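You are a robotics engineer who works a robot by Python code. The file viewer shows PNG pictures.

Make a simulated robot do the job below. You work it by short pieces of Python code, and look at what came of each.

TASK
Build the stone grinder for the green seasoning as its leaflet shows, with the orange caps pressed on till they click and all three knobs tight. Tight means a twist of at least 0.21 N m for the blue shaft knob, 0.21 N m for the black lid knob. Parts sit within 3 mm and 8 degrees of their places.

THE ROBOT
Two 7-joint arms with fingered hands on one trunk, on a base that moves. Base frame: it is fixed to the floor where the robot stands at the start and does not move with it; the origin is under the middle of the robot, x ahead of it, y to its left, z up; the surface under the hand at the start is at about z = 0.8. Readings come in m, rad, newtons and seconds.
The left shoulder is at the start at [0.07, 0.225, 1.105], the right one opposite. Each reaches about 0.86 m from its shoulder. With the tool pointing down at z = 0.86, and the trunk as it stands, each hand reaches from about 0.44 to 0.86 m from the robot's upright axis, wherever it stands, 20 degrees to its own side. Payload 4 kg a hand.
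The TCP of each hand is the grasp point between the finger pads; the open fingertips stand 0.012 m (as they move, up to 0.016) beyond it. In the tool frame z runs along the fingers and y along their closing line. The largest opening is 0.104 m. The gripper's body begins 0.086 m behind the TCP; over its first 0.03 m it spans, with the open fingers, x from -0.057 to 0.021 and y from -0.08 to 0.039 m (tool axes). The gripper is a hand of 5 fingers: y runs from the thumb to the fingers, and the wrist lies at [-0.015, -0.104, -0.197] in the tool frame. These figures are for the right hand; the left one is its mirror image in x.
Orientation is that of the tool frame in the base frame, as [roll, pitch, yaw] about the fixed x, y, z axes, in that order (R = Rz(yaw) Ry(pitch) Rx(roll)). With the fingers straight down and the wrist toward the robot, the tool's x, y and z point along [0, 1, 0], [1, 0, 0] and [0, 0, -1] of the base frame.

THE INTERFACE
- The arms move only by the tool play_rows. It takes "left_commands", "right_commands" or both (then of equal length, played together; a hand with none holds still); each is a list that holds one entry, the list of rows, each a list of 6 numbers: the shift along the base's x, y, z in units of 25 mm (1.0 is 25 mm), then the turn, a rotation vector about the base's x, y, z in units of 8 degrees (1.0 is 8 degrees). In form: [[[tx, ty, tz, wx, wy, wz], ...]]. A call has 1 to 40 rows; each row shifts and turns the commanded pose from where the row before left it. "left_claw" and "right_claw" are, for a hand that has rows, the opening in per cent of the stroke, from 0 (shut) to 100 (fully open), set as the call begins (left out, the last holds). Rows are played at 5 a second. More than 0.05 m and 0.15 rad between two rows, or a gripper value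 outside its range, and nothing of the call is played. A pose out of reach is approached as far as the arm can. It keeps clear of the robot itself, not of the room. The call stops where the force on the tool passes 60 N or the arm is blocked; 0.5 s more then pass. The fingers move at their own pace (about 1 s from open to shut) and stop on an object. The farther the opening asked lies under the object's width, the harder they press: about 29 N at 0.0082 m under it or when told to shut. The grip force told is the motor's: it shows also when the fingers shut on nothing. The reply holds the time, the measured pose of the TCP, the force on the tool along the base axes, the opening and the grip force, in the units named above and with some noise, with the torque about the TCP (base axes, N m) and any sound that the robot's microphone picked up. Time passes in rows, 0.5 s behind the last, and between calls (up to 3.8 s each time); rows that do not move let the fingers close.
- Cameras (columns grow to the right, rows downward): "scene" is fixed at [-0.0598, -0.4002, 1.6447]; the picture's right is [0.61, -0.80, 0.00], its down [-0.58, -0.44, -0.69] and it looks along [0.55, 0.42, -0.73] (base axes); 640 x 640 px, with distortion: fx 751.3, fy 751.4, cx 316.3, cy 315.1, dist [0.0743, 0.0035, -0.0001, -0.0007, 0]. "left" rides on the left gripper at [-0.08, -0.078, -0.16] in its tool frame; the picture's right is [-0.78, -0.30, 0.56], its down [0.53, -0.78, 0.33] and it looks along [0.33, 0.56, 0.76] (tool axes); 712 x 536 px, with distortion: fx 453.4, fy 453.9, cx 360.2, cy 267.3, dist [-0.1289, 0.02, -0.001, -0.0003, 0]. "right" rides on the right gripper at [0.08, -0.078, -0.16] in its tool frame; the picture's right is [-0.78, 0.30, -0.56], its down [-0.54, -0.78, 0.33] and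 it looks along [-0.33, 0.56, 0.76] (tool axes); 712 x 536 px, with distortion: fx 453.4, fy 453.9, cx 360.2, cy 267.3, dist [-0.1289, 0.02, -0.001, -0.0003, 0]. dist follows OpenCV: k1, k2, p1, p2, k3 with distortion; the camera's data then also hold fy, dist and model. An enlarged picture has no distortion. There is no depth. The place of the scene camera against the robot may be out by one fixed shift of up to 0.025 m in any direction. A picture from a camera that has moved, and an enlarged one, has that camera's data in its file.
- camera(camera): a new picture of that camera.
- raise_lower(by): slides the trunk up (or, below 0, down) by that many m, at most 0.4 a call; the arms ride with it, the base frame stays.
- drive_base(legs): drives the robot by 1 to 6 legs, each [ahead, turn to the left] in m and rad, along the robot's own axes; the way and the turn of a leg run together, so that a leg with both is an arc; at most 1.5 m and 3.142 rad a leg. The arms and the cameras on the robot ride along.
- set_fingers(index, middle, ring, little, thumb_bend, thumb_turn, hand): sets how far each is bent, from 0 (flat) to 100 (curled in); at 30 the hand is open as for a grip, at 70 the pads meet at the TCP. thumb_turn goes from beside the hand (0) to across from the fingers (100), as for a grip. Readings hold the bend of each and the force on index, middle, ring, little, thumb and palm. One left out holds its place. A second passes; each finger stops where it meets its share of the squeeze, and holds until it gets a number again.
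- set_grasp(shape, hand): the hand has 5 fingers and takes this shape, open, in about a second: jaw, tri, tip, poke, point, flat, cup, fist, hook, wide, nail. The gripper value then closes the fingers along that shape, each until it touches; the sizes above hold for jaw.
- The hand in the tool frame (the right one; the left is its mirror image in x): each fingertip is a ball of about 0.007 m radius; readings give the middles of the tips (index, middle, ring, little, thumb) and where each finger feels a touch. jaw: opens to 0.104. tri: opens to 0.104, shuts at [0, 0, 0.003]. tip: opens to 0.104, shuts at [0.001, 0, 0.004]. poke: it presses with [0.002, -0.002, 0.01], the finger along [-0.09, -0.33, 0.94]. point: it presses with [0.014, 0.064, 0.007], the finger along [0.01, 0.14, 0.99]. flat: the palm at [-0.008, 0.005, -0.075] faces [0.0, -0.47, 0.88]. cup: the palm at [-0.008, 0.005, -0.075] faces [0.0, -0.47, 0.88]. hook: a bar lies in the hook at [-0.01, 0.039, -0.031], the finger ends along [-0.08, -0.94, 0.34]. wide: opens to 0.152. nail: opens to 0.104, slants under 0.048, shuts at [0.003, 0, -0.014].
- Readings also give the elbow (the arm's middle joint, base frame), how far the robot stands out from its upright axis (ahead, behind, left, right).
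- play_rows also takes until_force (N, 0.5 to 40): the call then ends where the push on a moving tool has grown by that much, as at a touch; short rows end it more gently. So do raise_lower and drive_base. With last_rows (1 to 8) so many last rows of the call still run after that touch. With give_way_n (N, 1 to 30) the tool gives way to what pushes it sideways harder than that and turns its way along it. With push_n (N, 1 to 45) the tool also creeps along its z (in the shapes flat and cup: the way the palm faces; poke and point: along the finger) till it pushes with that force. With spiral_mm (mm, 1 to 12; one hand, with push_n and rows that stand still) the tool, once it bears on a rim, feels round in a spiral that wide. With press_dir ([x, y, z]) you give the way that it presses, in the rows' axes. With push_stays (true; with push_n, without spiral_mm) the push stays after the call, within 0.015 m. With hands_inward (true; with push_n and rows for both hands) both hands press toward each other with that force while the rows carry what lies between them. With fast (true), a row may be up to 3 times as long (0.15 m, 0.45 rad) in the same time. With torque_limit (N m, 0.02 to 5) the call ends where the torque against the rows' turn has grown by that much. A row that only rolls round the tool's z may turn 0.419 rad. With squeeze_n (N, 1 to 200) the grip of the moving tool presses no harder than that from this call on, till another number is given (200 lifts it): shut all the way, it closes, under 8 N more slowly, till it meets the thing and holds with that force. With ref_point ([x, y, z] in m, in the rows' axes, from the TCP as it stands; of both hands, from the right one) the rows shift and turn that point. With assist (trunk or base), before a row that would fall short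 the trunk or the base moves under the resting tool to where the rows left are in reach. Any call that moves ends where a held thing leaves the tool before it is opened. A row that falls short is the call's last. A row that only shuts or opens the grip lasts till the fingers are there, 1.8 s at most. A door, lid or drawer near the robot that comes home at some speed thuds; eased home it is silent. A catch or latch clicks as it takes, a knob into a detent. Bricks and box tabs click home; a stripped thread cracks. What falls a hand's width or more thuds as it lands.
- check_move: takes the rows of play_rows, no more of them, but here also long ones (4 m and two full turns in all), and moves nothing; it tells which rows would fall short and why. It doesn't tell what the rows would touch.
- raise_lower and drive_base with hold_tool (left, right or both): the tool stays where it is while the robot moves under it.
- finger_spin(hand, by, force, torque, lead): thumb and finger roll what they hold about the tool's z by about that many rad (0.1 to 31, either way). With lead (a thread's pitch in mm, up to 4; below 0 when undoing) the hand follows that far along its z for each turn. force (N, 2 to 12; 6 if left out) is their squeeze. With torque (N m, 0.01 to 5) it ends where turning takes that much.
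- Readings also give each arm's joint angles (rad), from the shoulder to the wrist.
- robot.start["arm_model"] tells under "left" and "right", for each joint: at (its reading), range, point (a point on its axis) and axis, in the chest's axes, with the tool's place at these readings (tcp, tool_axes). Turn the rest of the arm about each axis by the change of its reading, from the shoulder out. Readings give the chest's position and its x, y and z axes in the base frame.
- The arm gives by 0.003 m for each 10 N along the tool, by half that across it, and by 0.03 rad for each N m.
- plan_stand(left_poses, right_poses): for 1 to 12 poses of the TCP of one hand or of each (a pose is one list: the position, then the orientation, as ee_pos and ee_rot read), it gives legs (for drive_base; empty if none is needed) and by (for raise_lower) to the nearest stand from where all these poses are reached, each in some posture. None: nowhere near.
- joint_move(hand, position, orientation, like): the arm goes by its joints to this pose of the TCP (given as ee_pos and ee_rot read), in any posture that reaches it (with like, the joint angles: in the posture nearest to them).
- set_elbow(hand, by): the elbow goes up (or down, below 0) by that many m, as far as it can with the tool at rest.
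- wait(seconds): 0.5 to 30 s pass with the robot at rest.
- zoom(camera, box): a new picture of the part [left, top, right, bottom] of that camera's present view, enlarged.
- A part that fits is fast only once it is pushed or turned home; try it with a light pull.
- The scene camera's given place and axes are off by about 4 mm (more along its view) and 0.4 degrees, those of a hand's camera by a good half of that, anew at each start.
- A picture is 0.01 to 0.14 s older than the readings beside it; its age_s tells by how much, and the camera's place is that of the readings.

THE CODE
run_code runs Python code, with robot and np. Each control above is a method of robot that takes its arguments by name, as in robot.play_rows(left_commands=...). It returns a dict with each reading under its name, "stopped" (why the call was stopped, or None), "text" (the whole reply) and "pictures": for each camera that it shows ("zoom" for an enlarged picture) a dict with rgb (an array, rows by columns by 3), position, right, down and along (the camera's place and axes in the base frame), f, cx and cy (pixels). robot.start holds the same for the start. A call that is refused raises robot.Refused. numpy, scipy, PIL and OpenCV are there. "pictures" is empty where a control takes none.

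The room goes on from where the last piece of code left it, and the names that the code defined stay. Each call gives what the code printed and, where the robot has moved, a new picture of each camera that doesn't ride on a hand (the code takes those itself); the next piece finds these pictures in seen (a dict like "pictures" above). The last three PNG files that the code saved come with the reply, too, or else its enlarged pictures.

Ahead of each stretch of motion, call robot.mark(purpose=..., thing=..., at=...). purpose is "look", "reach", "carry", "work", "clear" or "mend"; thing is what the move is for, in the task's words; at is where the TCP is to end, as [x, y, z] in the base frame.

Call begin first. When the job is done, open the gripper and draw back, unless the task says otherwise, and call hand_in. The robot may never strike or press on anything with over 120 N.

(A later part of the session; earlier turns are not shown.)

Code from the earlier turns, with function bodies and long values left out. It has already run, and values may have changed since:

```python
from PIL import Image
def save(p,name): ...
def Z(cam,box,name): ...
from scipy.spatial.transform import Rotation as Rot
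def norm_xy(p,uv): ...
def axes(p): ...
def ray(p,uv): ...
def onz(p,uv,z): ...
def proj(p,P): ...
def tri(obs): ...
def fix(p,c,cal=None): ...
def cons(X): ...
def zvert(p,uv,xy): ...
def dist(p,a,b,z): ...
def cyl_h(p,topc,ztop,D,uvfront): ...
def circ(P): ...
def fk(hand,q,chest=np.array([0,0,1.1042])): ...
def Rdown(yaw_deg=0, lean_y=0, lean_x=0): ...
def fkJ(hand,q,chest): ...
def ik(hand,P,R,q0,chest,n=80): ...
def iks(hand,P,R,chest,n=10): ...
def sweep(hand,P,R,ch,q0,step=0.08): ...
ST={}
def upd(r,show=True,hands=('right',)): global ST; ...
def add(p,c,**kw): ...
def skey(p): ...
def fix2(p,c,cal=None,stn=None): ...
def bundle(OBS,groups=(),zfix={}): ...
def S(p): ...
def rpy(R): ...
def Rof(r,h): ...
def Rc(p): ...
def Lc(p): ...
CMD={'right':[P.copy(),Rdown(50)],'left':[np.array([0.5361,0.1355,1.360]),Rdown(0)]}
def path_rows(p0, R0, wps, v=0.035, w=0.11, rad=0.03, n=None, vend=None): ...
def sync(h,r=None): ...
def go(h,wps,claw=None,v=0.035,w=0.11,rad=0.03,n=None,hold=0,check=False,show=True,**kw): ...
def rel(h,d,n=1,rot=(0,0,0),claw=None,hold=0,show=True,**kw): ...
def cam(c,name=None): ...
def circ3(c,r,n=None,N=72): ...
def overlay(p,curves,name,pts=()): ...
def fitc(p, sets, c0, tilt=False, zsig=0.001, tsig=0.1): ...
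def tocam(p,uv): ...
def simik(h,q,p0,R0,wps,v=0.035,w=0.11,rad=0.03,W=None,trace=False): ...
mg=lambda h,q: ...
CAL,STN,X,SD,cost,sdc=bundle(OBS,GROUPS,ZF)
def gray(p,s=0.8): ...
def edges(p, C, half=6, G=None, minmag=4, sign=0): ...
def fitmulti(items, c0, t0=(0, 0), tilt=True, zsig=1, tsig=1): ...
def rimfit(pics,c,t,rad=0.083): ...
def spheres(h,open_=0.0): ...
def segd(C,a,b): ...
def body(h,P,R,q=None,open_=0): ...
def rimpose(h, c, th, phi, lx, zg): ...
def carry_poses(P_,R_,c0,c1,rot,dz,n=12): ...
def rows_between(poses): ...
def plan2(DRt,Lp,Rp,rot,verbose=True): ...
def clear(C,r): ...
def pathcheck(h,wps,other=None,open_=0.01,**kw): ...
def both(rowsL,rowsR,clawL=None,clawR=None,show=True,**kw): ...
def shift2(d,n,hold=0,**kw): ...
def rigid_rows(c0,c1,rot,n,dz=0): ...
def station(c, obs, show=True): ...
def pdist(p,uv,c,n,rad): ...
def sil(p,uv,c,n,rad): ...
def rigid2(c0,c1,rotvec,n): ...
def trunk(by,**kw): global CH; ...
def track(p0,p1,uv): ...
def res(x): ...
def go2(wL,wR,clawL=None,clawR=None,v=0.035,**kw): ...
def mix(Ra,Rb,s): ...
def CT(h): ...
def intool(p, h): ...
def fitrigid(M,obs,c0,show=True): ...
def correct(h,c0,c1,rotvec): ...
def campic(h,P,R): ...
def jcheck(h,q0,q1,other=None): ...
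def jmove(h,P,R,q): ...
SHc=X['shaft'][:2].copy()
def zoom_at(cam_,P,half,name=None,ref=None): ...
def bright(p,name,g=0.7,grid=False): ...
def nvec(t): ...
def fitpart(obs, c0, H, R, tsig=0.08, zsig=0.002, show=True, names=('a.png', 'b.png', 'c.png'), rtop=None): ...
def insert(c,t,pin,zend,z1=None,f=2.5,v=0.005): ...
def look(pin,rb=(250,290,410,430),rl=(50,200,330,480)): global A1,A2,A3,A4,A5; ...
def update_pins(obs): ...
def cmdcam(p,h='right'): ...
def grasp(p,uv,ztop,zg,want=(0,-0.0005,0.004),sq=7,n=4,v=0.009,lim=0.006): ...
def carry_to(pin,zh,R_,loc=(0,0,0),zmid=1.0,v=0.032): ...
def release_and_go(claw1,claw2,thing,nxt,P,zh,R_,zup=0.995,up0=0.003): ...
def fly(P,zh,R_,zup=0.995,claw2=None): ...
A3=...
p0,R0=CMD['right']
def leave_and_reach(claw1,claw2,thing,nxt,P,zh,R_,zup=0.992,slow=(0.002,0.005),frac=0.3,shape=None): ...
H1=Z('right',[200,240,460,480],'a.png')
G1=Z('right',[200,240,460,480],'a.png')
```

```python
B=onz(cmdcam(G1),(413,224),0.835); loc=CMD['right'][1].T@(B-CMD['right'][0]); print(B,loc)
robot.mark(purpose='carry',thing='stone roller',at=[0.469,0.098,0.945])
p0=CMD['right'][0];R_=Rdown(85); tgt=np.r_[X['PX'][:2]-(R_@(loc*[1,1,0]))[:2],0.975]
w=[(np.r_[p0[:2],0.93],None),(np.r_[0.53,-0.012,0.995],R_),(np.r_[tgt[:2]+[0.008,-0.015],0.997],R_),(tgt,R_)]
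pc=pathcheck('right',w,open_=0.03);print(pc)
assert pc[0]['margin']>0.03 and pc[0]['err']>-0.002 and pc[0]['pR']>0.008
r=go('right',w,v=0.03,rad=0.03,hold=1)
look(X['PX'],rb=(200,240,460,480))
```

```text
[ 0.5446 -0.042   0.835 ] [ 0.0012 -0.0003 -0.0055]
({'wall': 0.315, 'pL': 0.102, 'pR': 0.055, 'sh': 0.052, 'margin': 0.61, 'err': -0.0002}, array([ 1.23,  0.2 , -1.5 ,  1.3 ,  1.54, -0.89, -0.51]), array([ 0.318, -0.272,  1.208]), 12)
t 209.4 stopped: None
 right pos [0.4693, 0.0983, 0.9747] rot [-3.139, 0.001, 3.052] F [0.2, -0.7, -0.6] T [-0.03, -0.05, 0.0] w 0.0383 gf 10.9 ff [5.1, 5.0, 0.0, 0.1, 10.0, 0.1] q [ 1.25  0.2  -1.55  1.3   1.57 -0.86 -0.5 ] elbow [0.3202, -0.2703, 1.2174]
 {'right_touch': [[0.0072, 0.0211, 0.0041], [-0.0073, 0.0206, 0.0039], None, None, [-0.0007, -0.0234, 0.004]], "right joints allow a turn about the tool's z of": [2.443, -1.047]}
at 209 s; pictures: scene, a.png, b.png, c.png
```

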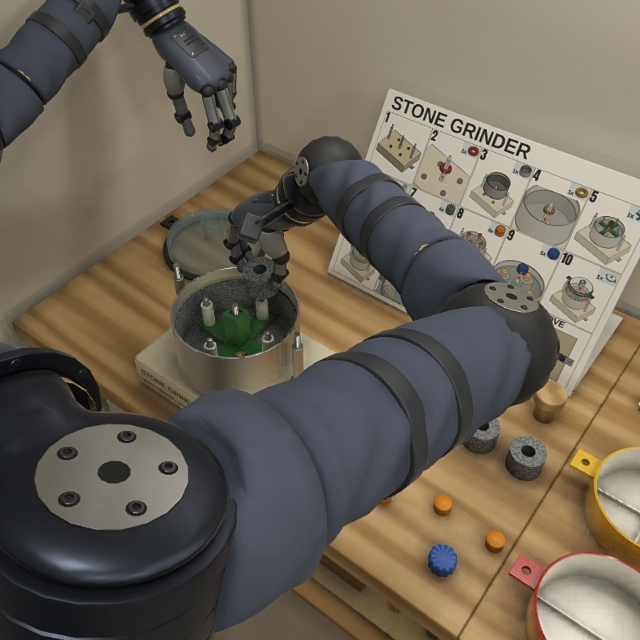

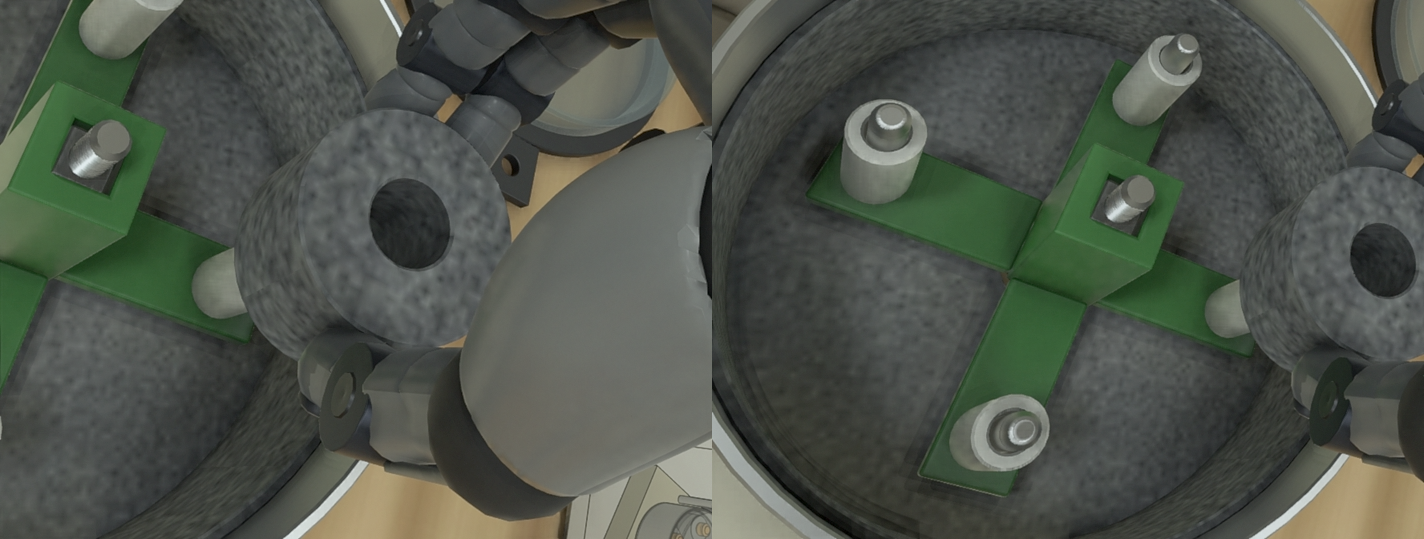

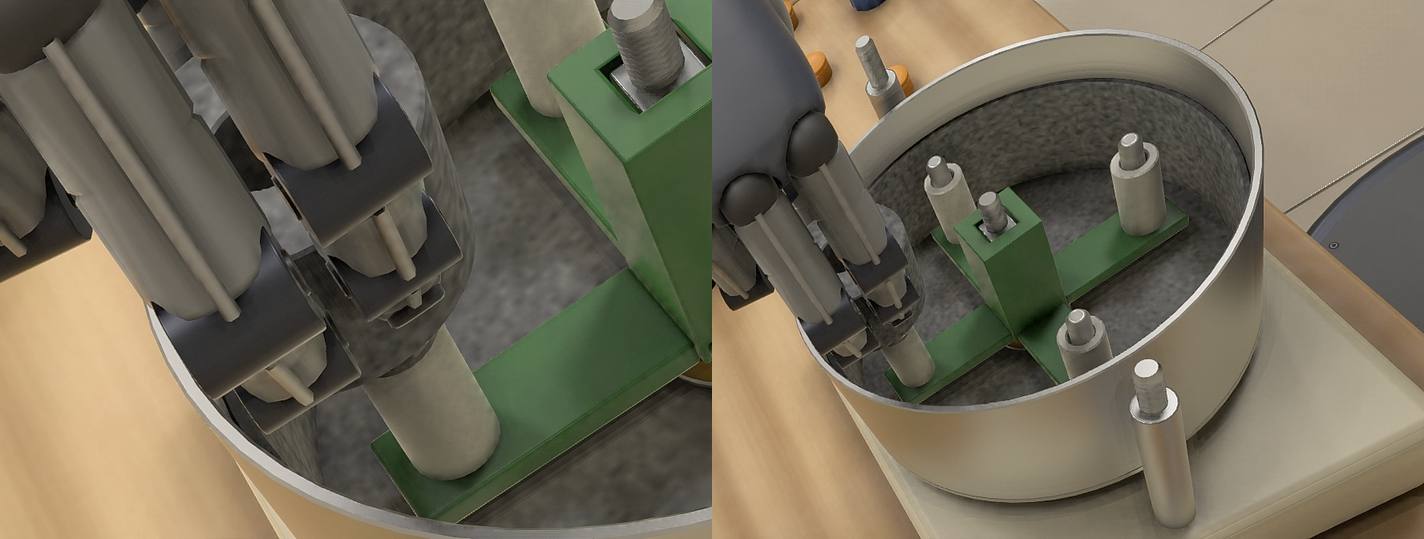

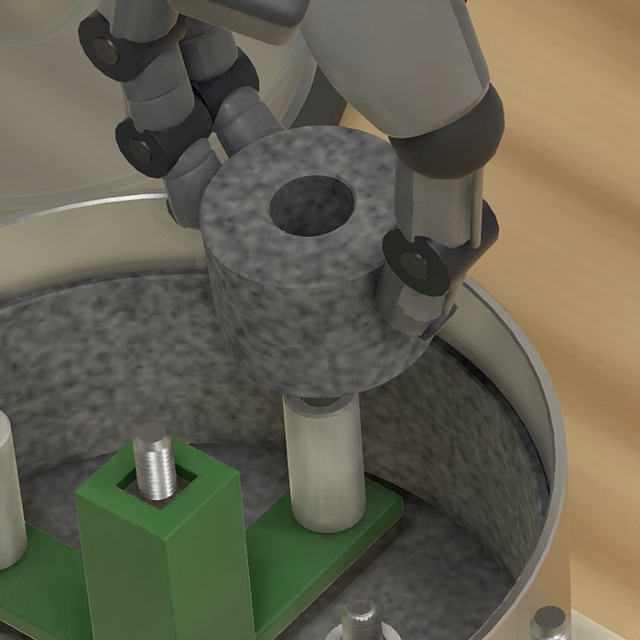

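```python
lmR={'MX':(176,116),'PY':(474,43),'MY':(310,432),'shaft':(424,190)}
lmL={'MY':(223,160),'MX':(418,138),'PY':(366,315),'shaft':(277,199),'postL':(434,368),'postR':(152,41)}
lmS={'shaft':(150,432),'MY':(360,609),'postR':(550,617)}
update_pins([(A2,'R',lmR),(A5,'L',lmL),(A4,'S',lmS)]); print(X['PX'])
c,t=fitpart([(A1,'R',{'lm':{'shaft':(108,141)},'topc':(410,224),'bot':(0.0225,[(234,255),(240,215),(246,305),(270,342)])}),(A2,'R',{'lm':lmR}),(A5,'L',{'lm':lmL}),
 (A4,'S',{'lm':lmS,'topc':(313,205),'bot':(0.0225,[(240,368),(300,396),(380,388),(416,360)]),'cyl':('PX',0.008,[(286,420),(291,510),(360,420),(365,510)])}),
 (A3,'L',{'bot':(0.0225,[(400,371),(440,335),(468,280)]),'cyl':('PX',0.008,[(372,395),(405,455),(455,345),(494,410)])})],np.r_[X['PX'][:2],0.9455],0.035,0.0225)
```

```text
cross turn 1.9 deg shift [0.     0.0002] res [-0.2  0.5  0.2 -0.3 -1.1 -0.4  4.4  0.4  0.4  0.4  0.8  0.4 -0.7 -0.5 -1.1 -0.9  0.6 -0.2 -0.5  0.9  1.9  0.9  0.8 -1.2 -0.9 -1. ]
[0.4683 0.099  0.9394]
bottom [0.4726 0.0988 0.9464] tilt [ 1.  -5.4] sd [0.29 0.32 0.31] [0.7 0.6]
  R lm [2, -2] | R topc [0, 0] | R bot [0, 2, -1, 1] | R lm [-1, 1, -1, 0, -3, -1, 2, 1] | L lm [0, 1, 0, 0, -1, 0, -1, -1, 0, 0, -1, 1] | S lm [2, 1, 1, -1, -1, -1] | S topc [0, -1] | S bot [0, -2, 1, -1] | S cyl [-1, 2, -1, -3] | L bot [0, 0, -1] | L cyl [-3, 1, -1, 0]
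at 209 s; pictures: none, as the robot has not moved
```

```python
def gam(p,g=0.55): return np.clip((np.asarray(p['rgb'])/255.)**g*255,0,255).astype(np.uint8)
def crop(p,box,s=3,g=0.55):
    return Image.fromarray(gam(p,g)).crop(box).resize(((box[2]-box[0])*s,(box[3]-box[1])*s),Image.BICUBIC)
crop(H1,(150,130,450,400)).save('a.png');crop(G1,(210,90,530,380)).save('b.png');crop(A1,(210,90,530,380)).save('c.png')
```

```text
at 209 s; pictures: a.png, b.png, c.png
```

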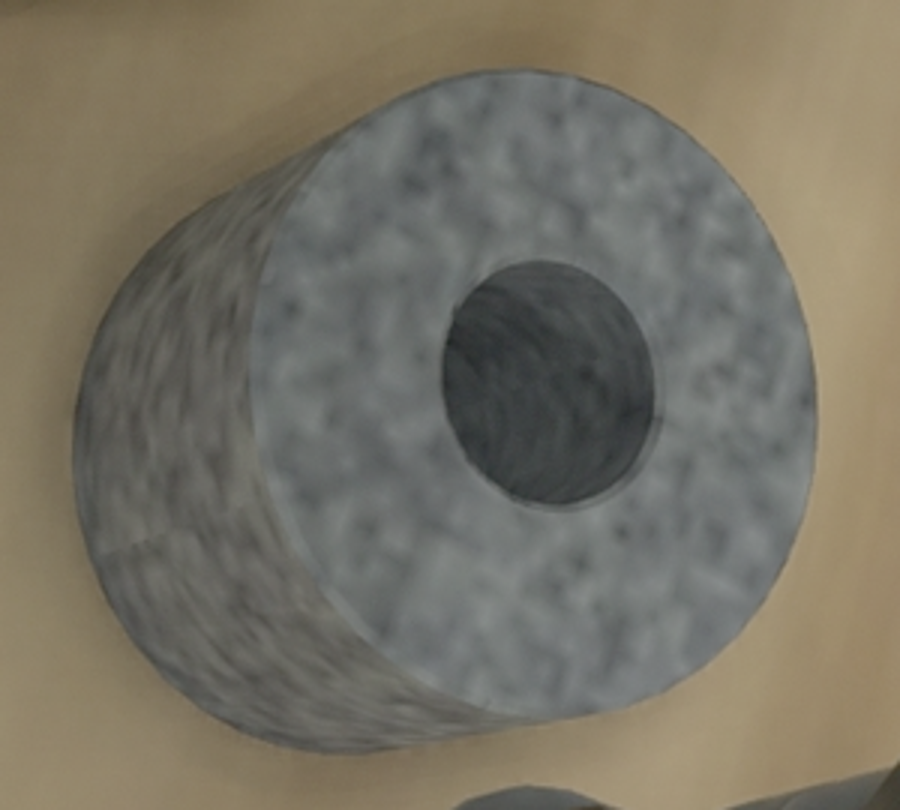

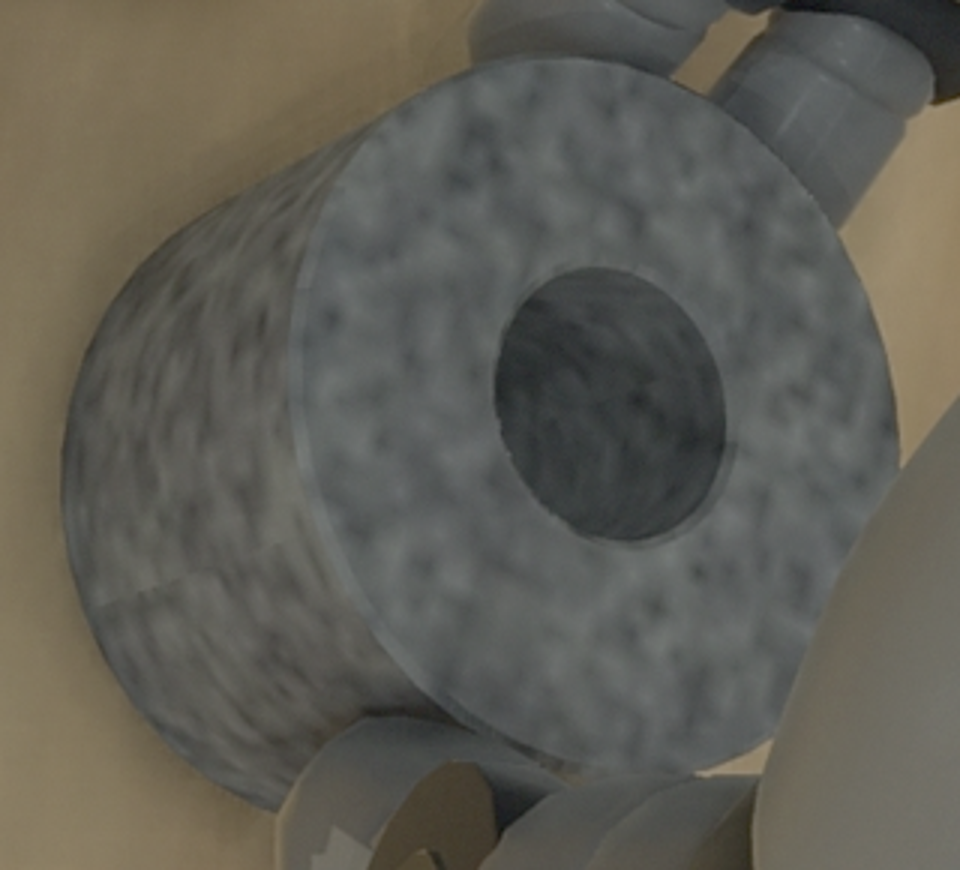

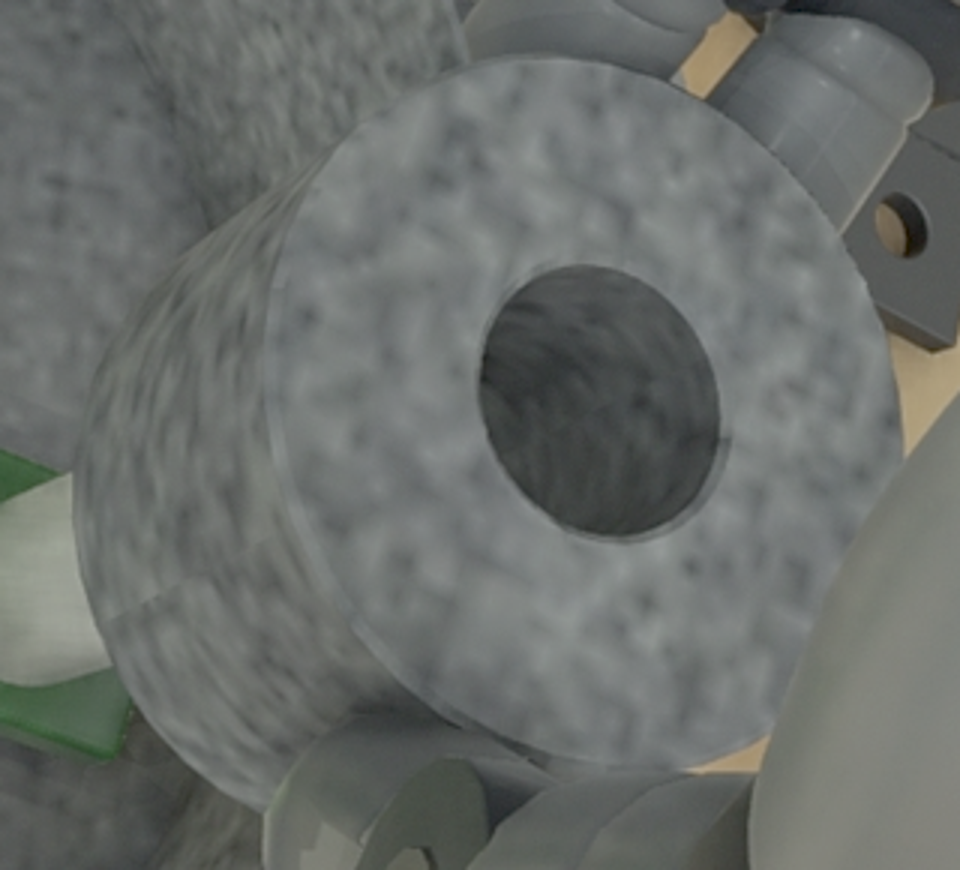

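```python
def insert2(c,t,pin,z1,zend,k=0.8,dyaw=0,f=3,v=0.006,h='right',H=0.012):
    # remaining tilt: aim the point H above the bottom at the axis by the end
    rv=(Rot.from_rotvec([0,0,np.radians(dyaw)])*Rot.from_rotvec(np.r_[-k*t,0])).as_rotvec()
    n=nvec((1-k)*t)
    wp=[correct(h,c,np.r_[pin[:2],z1],rv),correct(h,c,np.r_[pin[:2]-n[:2]*H*0.5,zend],rv)]
    z0=CMD[h][0][2]; r=go(h,wp,v=v,w=0.06,rad=0.001,until_force=f)
    print('part bottom now about',round(c[2]+CMD[h][0][2]-z0,4)); return r
r=insert2(c,t,X['PX'],0.938,0.912,k=0.8,dyaw=10)
look(X['PX'],rb=(200,240,460,480))
```

```text
t 210.9 stopped: stopped in row 5 (right hand): the force on the tool changed by as much as was asked; the commanded pose now lies on the row's line, as far along as the tool got
 right pos [0.4685, 0.0993, 0.9716] rot [-3.128, -0.043, -3.124] F [-0.7, -0.5, 1.4] T [-0.01, -0.01, -0.01] w 0.0380 gf 10.6 ff [5.9, 4.7, 0.0, 0.0, 10.7, 0.0] q [ 1.23  0.16 -1.5   1.19  1.68 -0.96 -0.7 ] elbow [0.3196, -0.2568, 1.2113]
 {'right_touch': [[0.0081, 0.0207, 0.0043], [-0.0074, 0.0207, 0.0038], None, None, [0.0017, -0.0228, 0.0025]], "right joints allow a turn about the tool's z of": [2.618, -0.873], 'stopped in row 5 (right hand)': "the force on the tool changed by as much as was asked; the commanded pose now lies on the row's line, as far along as the tool got"}
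part bottom now about 0.943
at 211 s; pictures: scene, a.png, b.png, c.png
```

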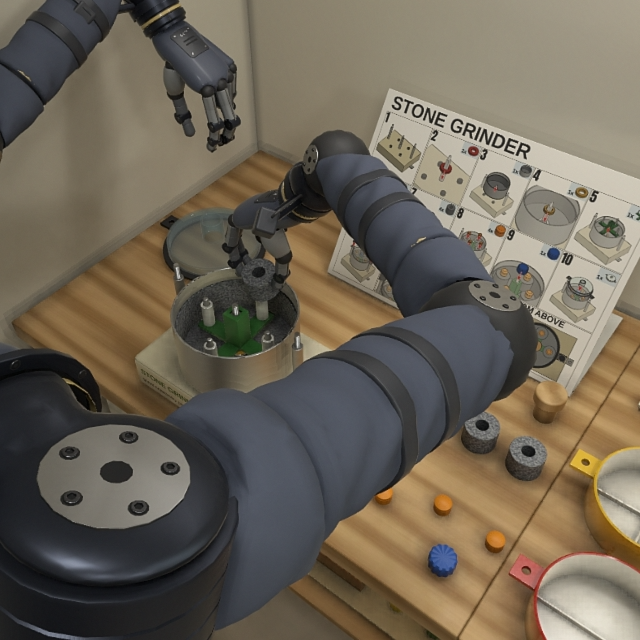

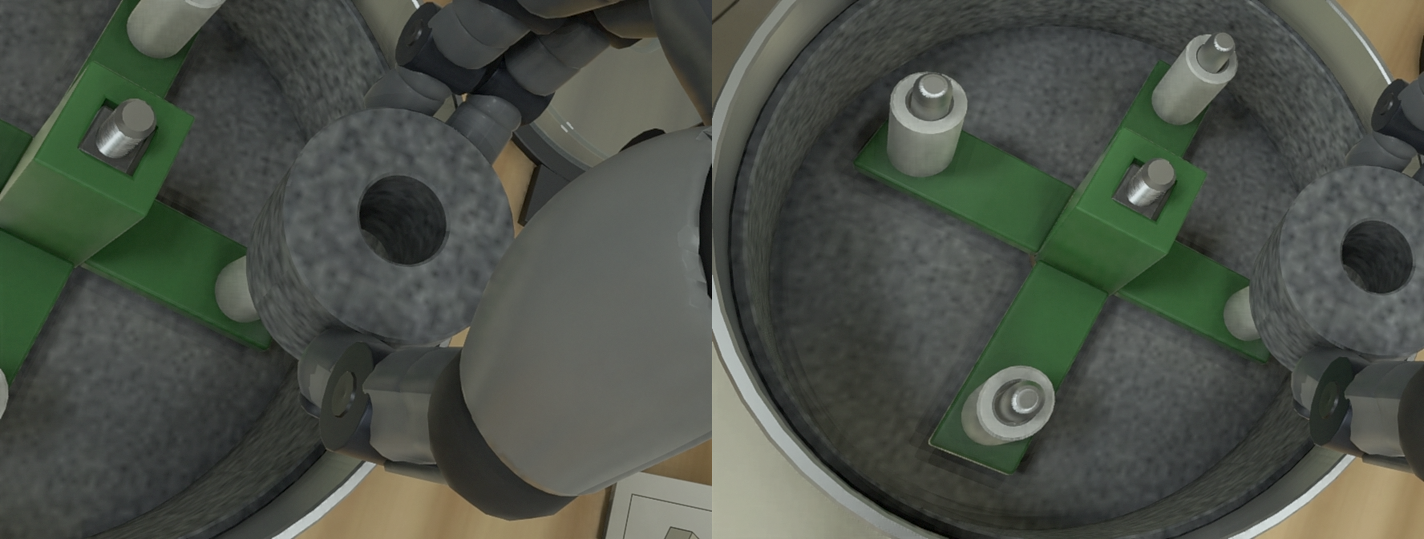

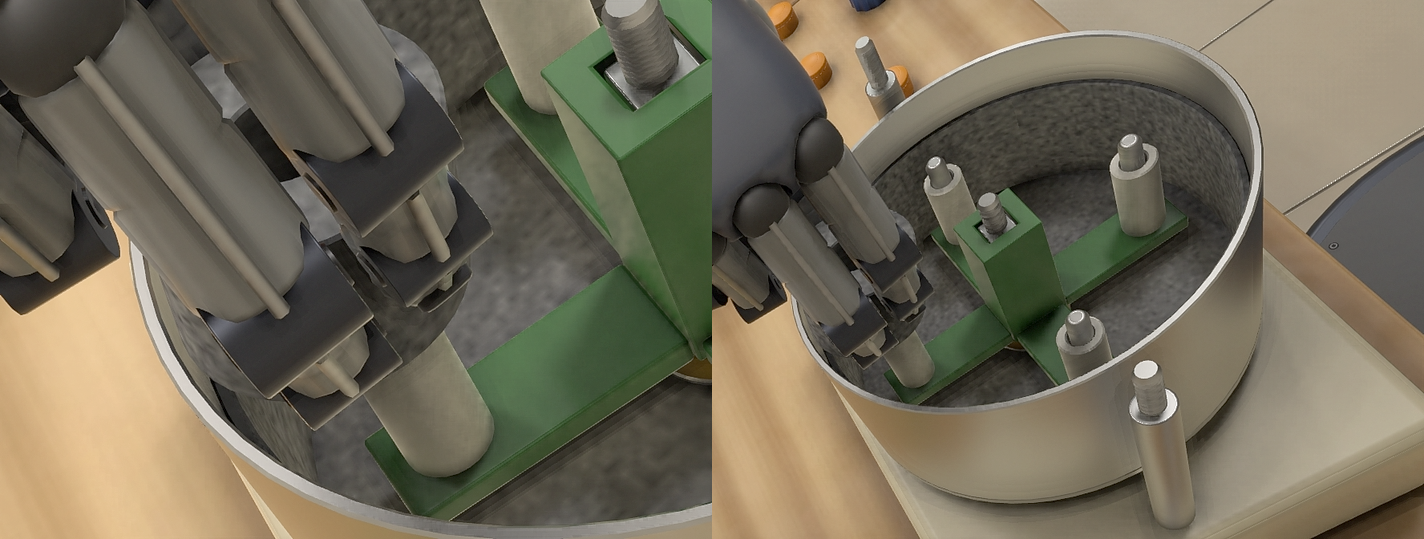

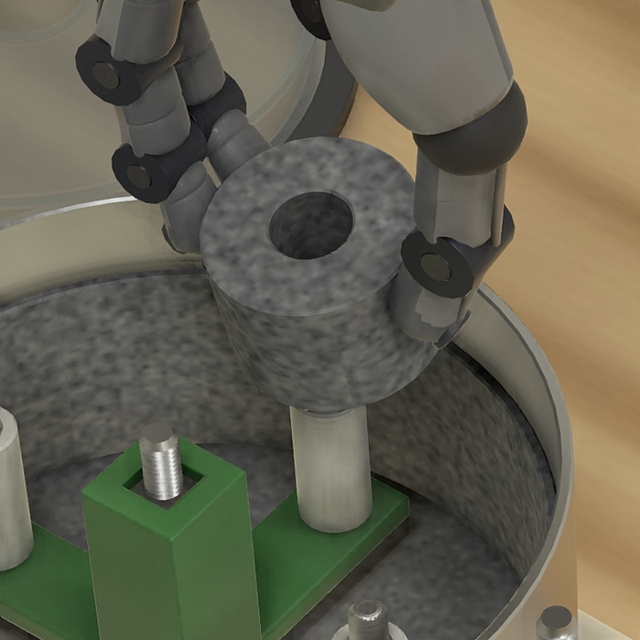

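```python
crop(A1,(210,90,530,380)).save('a.png');crop(A4,(180,120,500,440)).save('b.png'); zoom_at('left',np.array([0.48,0.098,0.95]),45,'c.png')
```

```text
at 211 s; pictures: a.png, b.png, c.png
```

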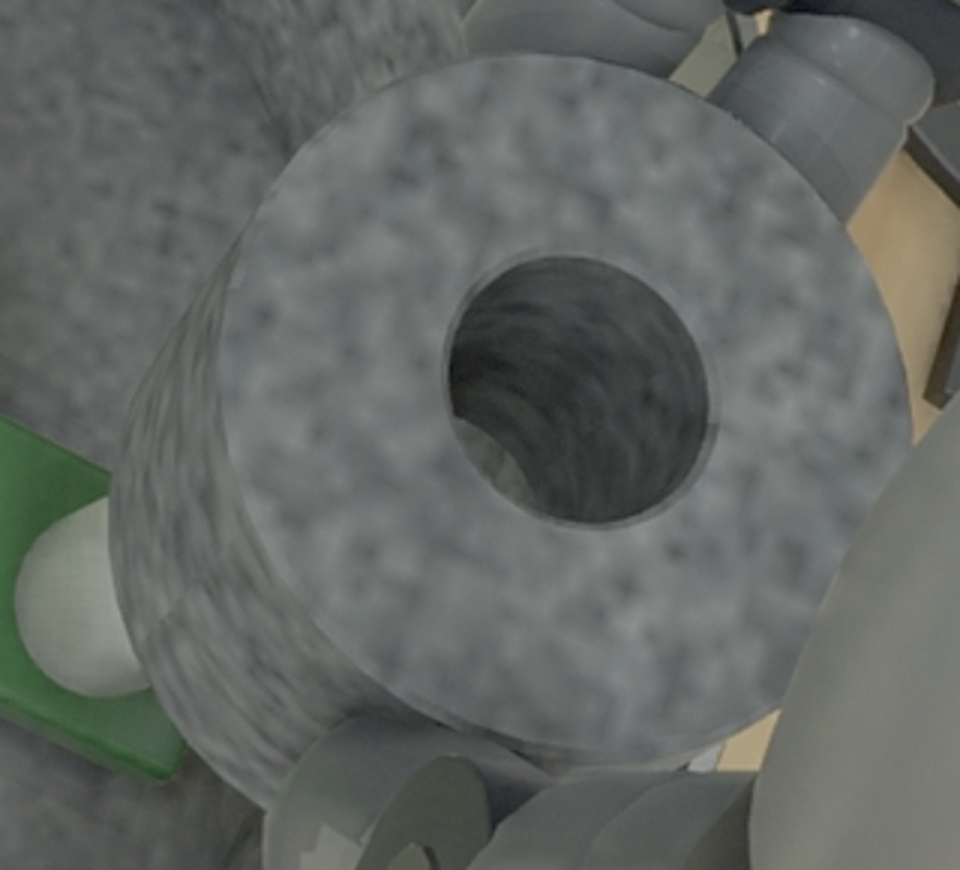

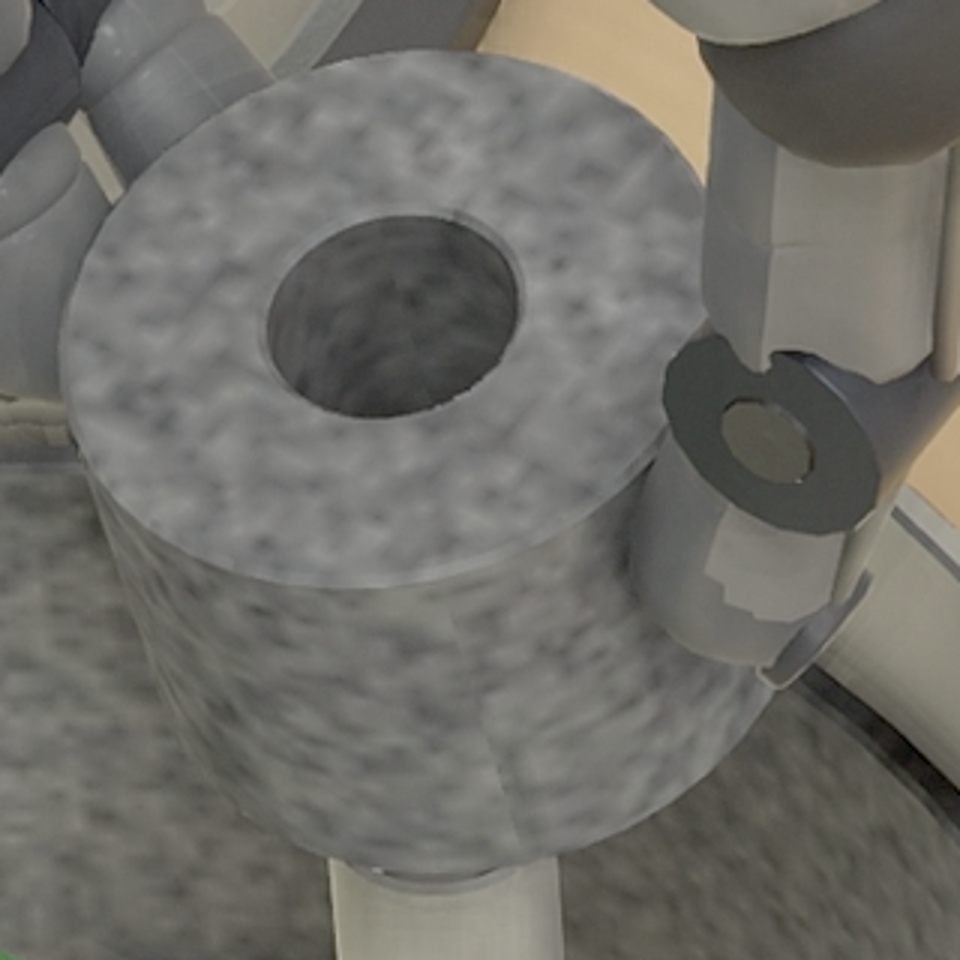

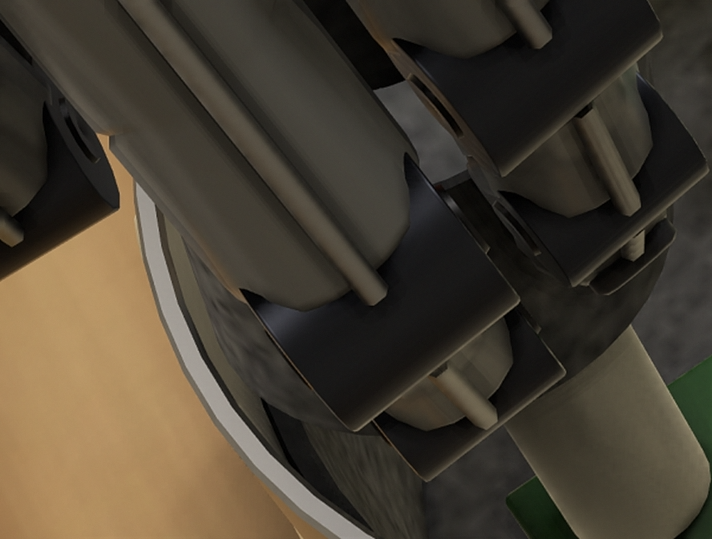

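```python
cr=lambda pts,o:[(o[0]+u/3,o[1]+v/3) for u,v in pts]
lmR={'MX':(931-712,86),'PY':(1223-712,41),'MY':(1027-712,398),'shaft':(1160-712,172)}
lmL={'MY':(223,161),'MX':(418,139),'PY':(366,316),'shaft':(277,200),'postL':(434,369),'postR':(152,42)}
lmS={'shaft':(156,432),'MY':(365,609),'postR':(555,617)}
update_pins([(A2,'R',lmR),(A5,'L',lmL),(A4,'S',lmS)]); print(X['PX'])
C6=zoom_at('left',np.array([0.48,0.098,0.95]),45,'x.png')
c,t=fitpart([(A1,'R',{'lm':{'shaft':(135,116)},'topc':cr([(582,388)],(210,90))[0],'top':(0.0222,cr([(222,330),(300,148),(530,54),(790,155),(910,400),(300,600),(600,755)],(210,90))),'bot':(0.0225,cr([(108,520),(122,440),(135,640),(200,750)],(210,90)))}),(A2,'R',{'lm':lmR}),(A5,'L',{'lm':lmL}),
 (A4,'S',{'lm':lmS,'topc':cr([(394,315)],(180,120))[0],'top':(0.0222,cr([(60,360),(200,125),(430,50),(650,120),(150,530),(350,585),(560,535)],(180,120))),'bot':(0.0225,cr([(260,825),(450,872),(600,842),(720,758)],(180,120)))}),
 (C6,'L',{'bot':(0.0225,[(265,398),(330,428),(570,378),(640,310)]),'cyl':('PX',0.008,[(520,450),(560,520),(650,360),(700,450)])})],np.r_[X['PX'][:2],0.943],0.035,0.0225,tsig=0.3)
a=fix2(C6,'L'); overlay(a,[circ3(np.r_[SHc,0.947],0.080,(0,0),400),circ3(np.r_[SHc,0.947],0.083,(0,0),400),circ3(c,0.0225,t,120)],'c.png')
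a=fix2(A4,'S'); overlay(a,[circ3(np.r_[SHc,0.947],0.080,(0,0),400),circ3(np.r_[SHc,0.947],0.083,(0,0),400),circ3(c,0.0225,t,120)],'b.png')
C=circ3(c,0.0225,t,120); rr=np.linalg.norm(C[:,:2]-SHc,axis=1); print(rr.max(),C[rr.argmax()])
```

```text
cross turn 1.9 deg shift [-0.0001  0.0003] res [ 1.1 -0.7 -0.7 -0.1 -1.3  0.4  0.5  0.3  0.5  0.5  0.7  0.2 -0.1 -0.8 -1.2 -0.7  0.2 -0.1 -0.6  1.2  2.5  0.9  2.1 -1.4  1.  -1. ]
[0.4682 0.0992 0.9394]
bottom [0.4726 0.0984 0.9451] tilt [  2.1 -12.5] sd [0.18 0.24 0.21] [0.5 0.4]
  R lm [3, 0] | R topc [-2, -1] | R top [0, 2, 0, 1, 2, -1, 0] | R bot [2, 1, 0, 1] | R lm [0, -1, 0, -1, -2, 1, 0, 0] | L lm [-1, 1, 0, 0, -1, 0, -2, 0, 0, 1, -2, 1] | S lm [2, 1, 2, -1, 1, -1] | S topc [-1, -1] | S top [2, -1, 0, 2, 3, 0, 2] | S bot [0, -2, -1, -1] | L bot [0, 0, 0, 0] | L cyl [-1, 3, 0, -1]
0.07831387901493739 [0.4946 0.0983 0.95  ]
at 211 s; pictures: x.png, c.png, b.png
```

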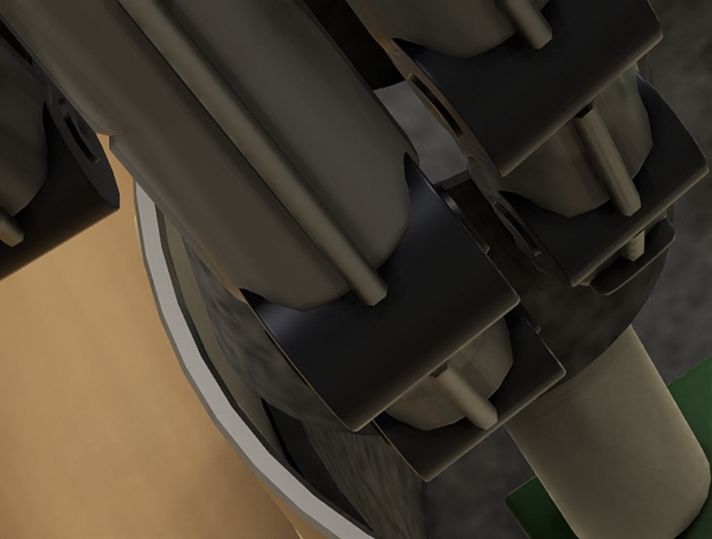

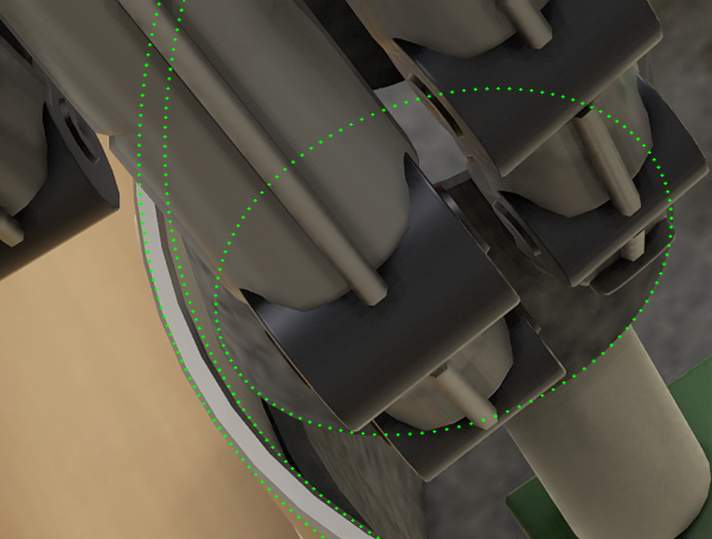

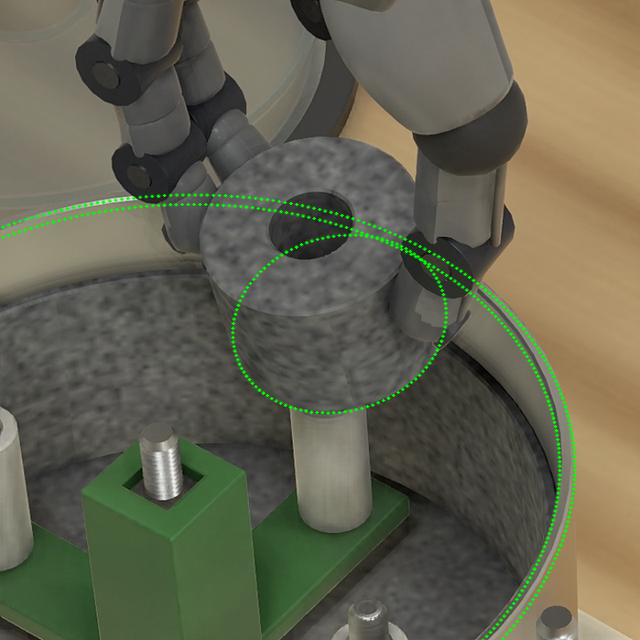

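```python
robot.mark(purpose='mend',thing='stone roller',at=[0.472,0.099,0.978])
pin=X['PX']; wp=correct('right',c,np.r_[pin[0]-0.0008,pin[1],0.9525],np.r_[-t*0.95,0])
print(pathcheck('right',[wp],open_=0.03))
r=go('right',[wp],v=0.005,w=0.06,hold=1)
look(X['PX'],rb=(200,240,460,480)); C6=zoom_at('left',np.array([0.48,0.098,0.95]),55,'x.png')
Image.fromarray(np.hstack([gam(A1,0.65),gam(A2,0.75)])).save('a.png');Image.fromarray(np.hstack([gam(C6,0.65),gam(A5,0.75)])).save('b.png');Image.fromarray(gam(A4,0.7)).save('c.png')
```

```text
({'wall': 0.308, 'pL': 0.1, 'pR': 0.059, 'sh': 0.053, 'margin': 0.44, 'err': -0.0002}, array([ 1.24,  0.04, -1.45,  0.92,  1.84, -1.17, -0.79]), array([ 0.323, -0.218,  1.213]), 5)
t 212.4 stopped: None
 right pos [0.4692, 0.1021, 0.9792] rot [-3.101, -0.25, -3.125] F [0.1, 0.5, -1.4] T [0.01, 0.0, -0.02] w 0.0379 gf 10.9 ff [6.0, 4.8, 0.1, 0.1, 10.4, 0.0] q [ 1.23  0.04 -1.44  0.92  1.83 -1.17 -0.79] elbow [0.3224, -0.2184, 1.2138]
 {'right_touch': [[0.0078, 0.0208, 0.0045], [-0.0071, 0.0213, 0.0043], None, None, [-0.0002, -0.0225, 0.0035]], "right joints allow a turn about the tool's z of": [2.443, -0.349]}
at 212 s; pictures: scene, a.png, b.png, c.png
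```

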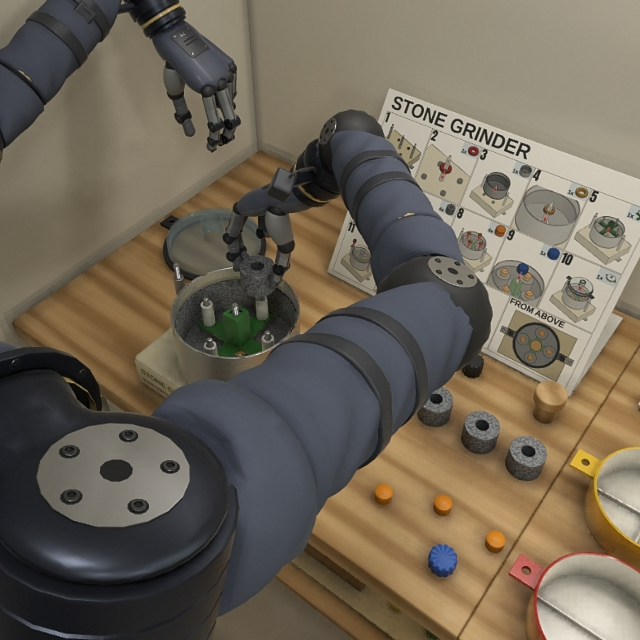

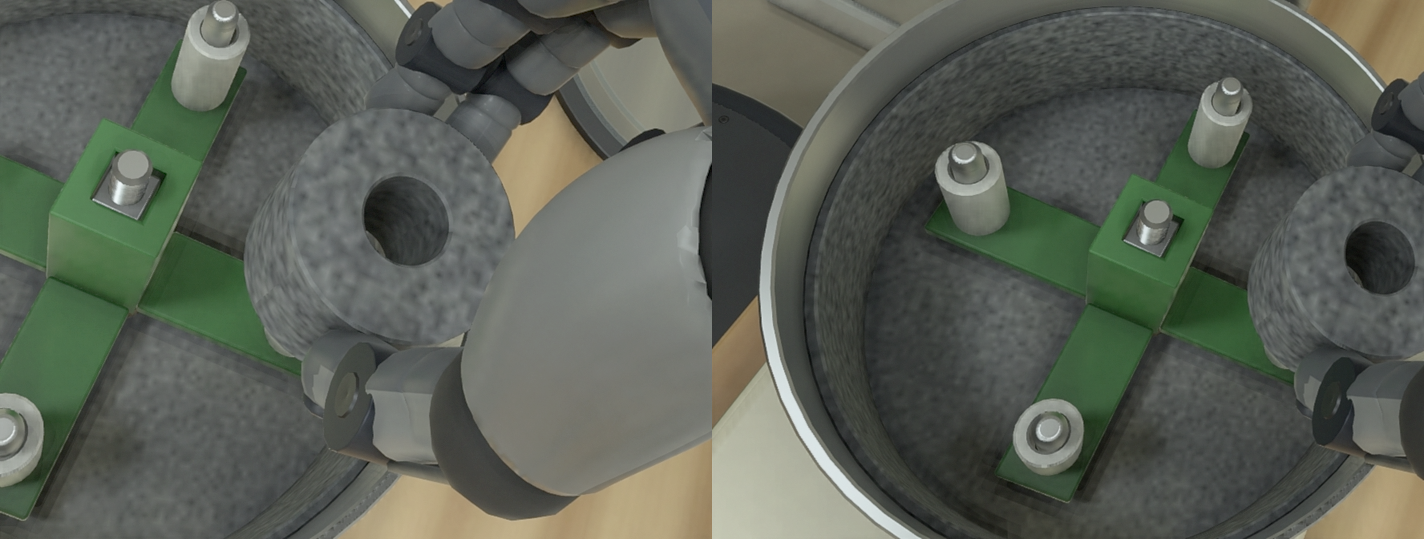

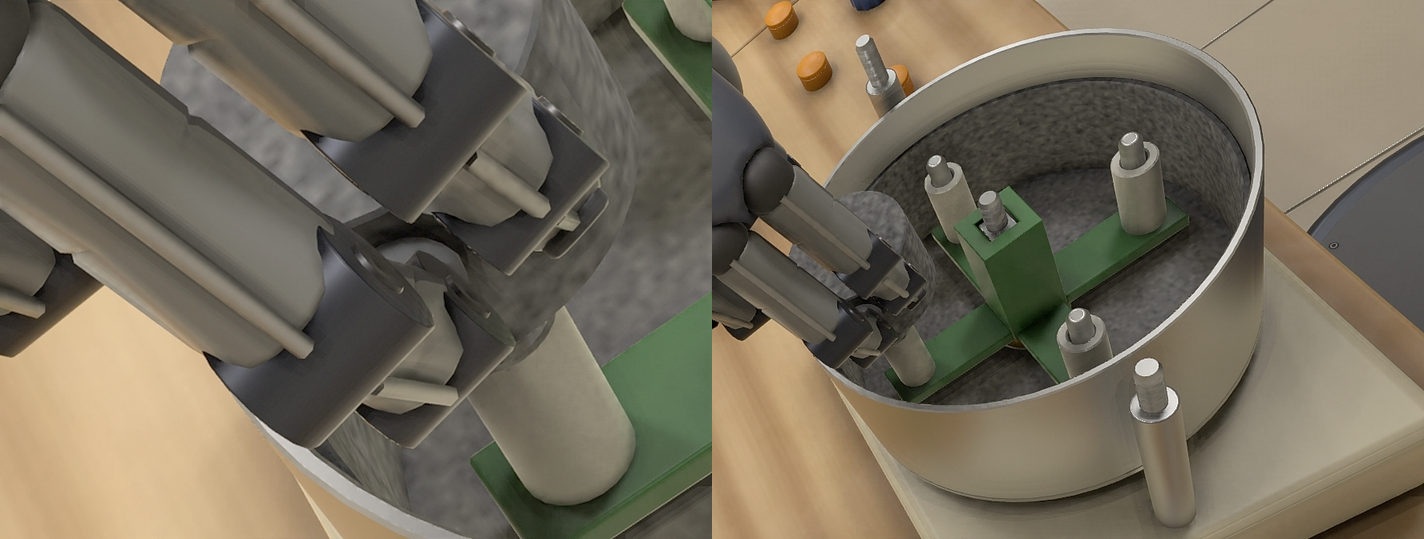

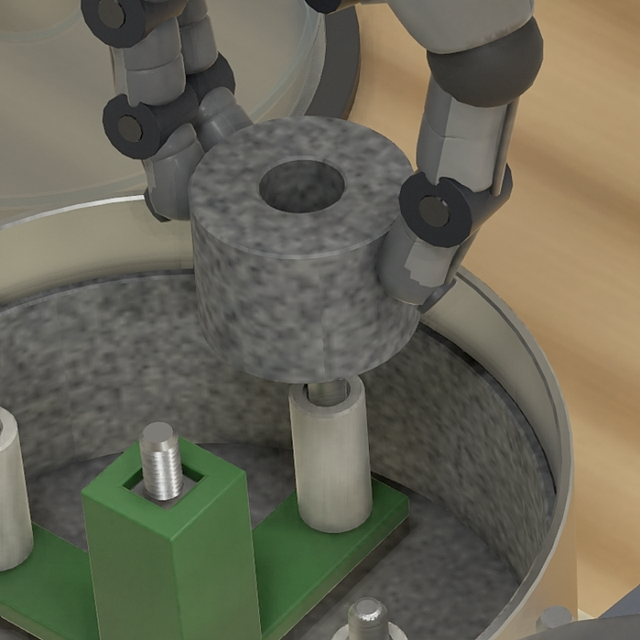

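```python
lmR={'MX':(964-712,152),'PY':(1231-712,85),'MY':(1050-712,429),'shaft':(1156-712,212)}
lmL={'MY':(223,160),'MX':(418,138),'PY':(366,315),'shaft':(277,199),'postL':(434,368),'postR':(152,41)}
lmS={'shaft':(157,432),'MY':(367,607),'postR':(556,617)}
update_pins([(A2,'R',lmR),(A5,'L',lmL),(A4,'S',lmS)]); print(X['PX'])
c,t=fitpart([(A1,'R',{'lm':{'shaft':(132,165),'PY':(224,10)},'topc':(405,221),'top':(0.0222,[(380,109),(505,190),(515,235),(420,341)]),'bot':(0.0225,[(246,262),(252,300),(275,345),(252,215)])}),(A2,'R',{'lm':lmR}),(A5,'L',{'lm':lmL}),
 (A4,'S',{'lm':lmS,'topc':(302,186),'top':(0.0222,[(188,195),(305,116),(400,150),(300,255)]),'bot':(0.0225,[(215,352),(260,377),(310,383),(370,371),(405,345)]),'cyl':('PX',0.008,[(291,420),(297,510),(367,420),(371,510)])}),
 (C6,'L',{'bot':(0.0225,[(520,333),(580,290),(620,235),(638,160)]),'cyl':('PX',0.008,[(478,410),(515,470),(580,335),(628,415)])})],np.r_[X['PX'][:2],0.9525],0.035,0.0225,tsig=0.3)
# sleeve top centre from scene
print(onz(fix2(A4,'S'),(327,393),0.929))
```

```text
cross turn 1.9 deg shift [0.0002 0.0003] res [-0.5  0.8  0.2 -0.2 -0.5 -0.4  0.9  0.2  0.1  0.8  0.7  0.4 -0.5 -0.2 -0.9 -1.2  0.9 -0.4 -0.5  0.5  1.3  0.9  0.3 -0.  -0.2 -1. ]
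[0.4684 0.0993 0.9394]
bottom [0.466  0.1    0.9524] tilt [-1.2  1.5] sd [0.22 0.28 0.27] [0.6 0.5]
  R lm [1, 0, 0, -1] | R topc [1, -2] | R top [0, 0, 1, -1] | R bot [-1, -1, 3, 5] | R lm [-1, 1, 0, 0, -1, 0, 0, 0] | L lm [0, 1, 1, 0, 0, 0, -1, -1, 1, -1, 0, 1] | S lm [1, 1, 0, 0, 0, -1] | S topc [-2, -3] | S top [3, -4, 0, 0] | S bot [0, -2, -3, 0, 0] | S cyl [1, 3, -1, -3] | L bot [-4, 1, 2, -1] | L cyl [-2, 0, -1, 0]
[0.467 0.098 0.929]
at 212 s; pictures: none, as the robot has not moved
```

```python
robot.mark(purpose='carry',thing='stone roller',at=[0.470,0.101,0.944])
def lower(c,t,pts,k=0.7,f=3,v=0.006,h='right',dyaw=0):
    rv=(Rot.from_rotvec([0,0,np.radians(dyaw)])*Rot.from_rotvec(np.r_[-k*t,0])).as_rotvec()
    wp=[correct(h,c,np.array(p),rv) for p in pts]
    z0=CMD[h][0][2]; r=go(h,wp,v=v,w=0.06,rad=0.002,until_force=f)
    print('part bottom now about',round(c[2]+CMD[h][0][2]-z0,4)); return r
r=lower(c,t,[(0.4668,0.0993,0.944),(0.4677,0.0991,0.933),(0.4679,0.0991,0.916)])
look(X['PX'],rb=(200,240,460,480))
```

```text
t 214.6 stopped: stopped in row 8 (right hand): the force on the tool changed by as much as was asked; the commanded pose now lies on the row's line, as far along as the tool got
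 right pos [0.4707, 0.0999, 0.953] rot [-3.112, -0.233, -3.123] F [-0.8, 0.5, 0.0] T [0.02, -0.02, 0.0] w 0.0381 gf 10.5 ff [6.3, 5.7, 0.1, 0.0, 10.8, 0.0] q [ 1.18  0.03 -1.43  0.88  1.81 -1.14 -0.85] elbow [0.3163, -0.2142, 1.1954]
 {'right_touch': [[0.0075, 0.021, 0.0038], [-0.0081, 0.0223, 0.0029], None, None, [0.0008, -0.0235, 0.003]], "right joints allow a turn about the tool's z of": [2.443, -0.349], 'stopped in row 8 (right hand)': "the force on the tool changed by as much as was asked; the commanded pose now lies on the row's line, as far along as the tool got"}
part bottom now about 0.9261
at 215 s; pictures: scene, a.png, b.png, c.png
```

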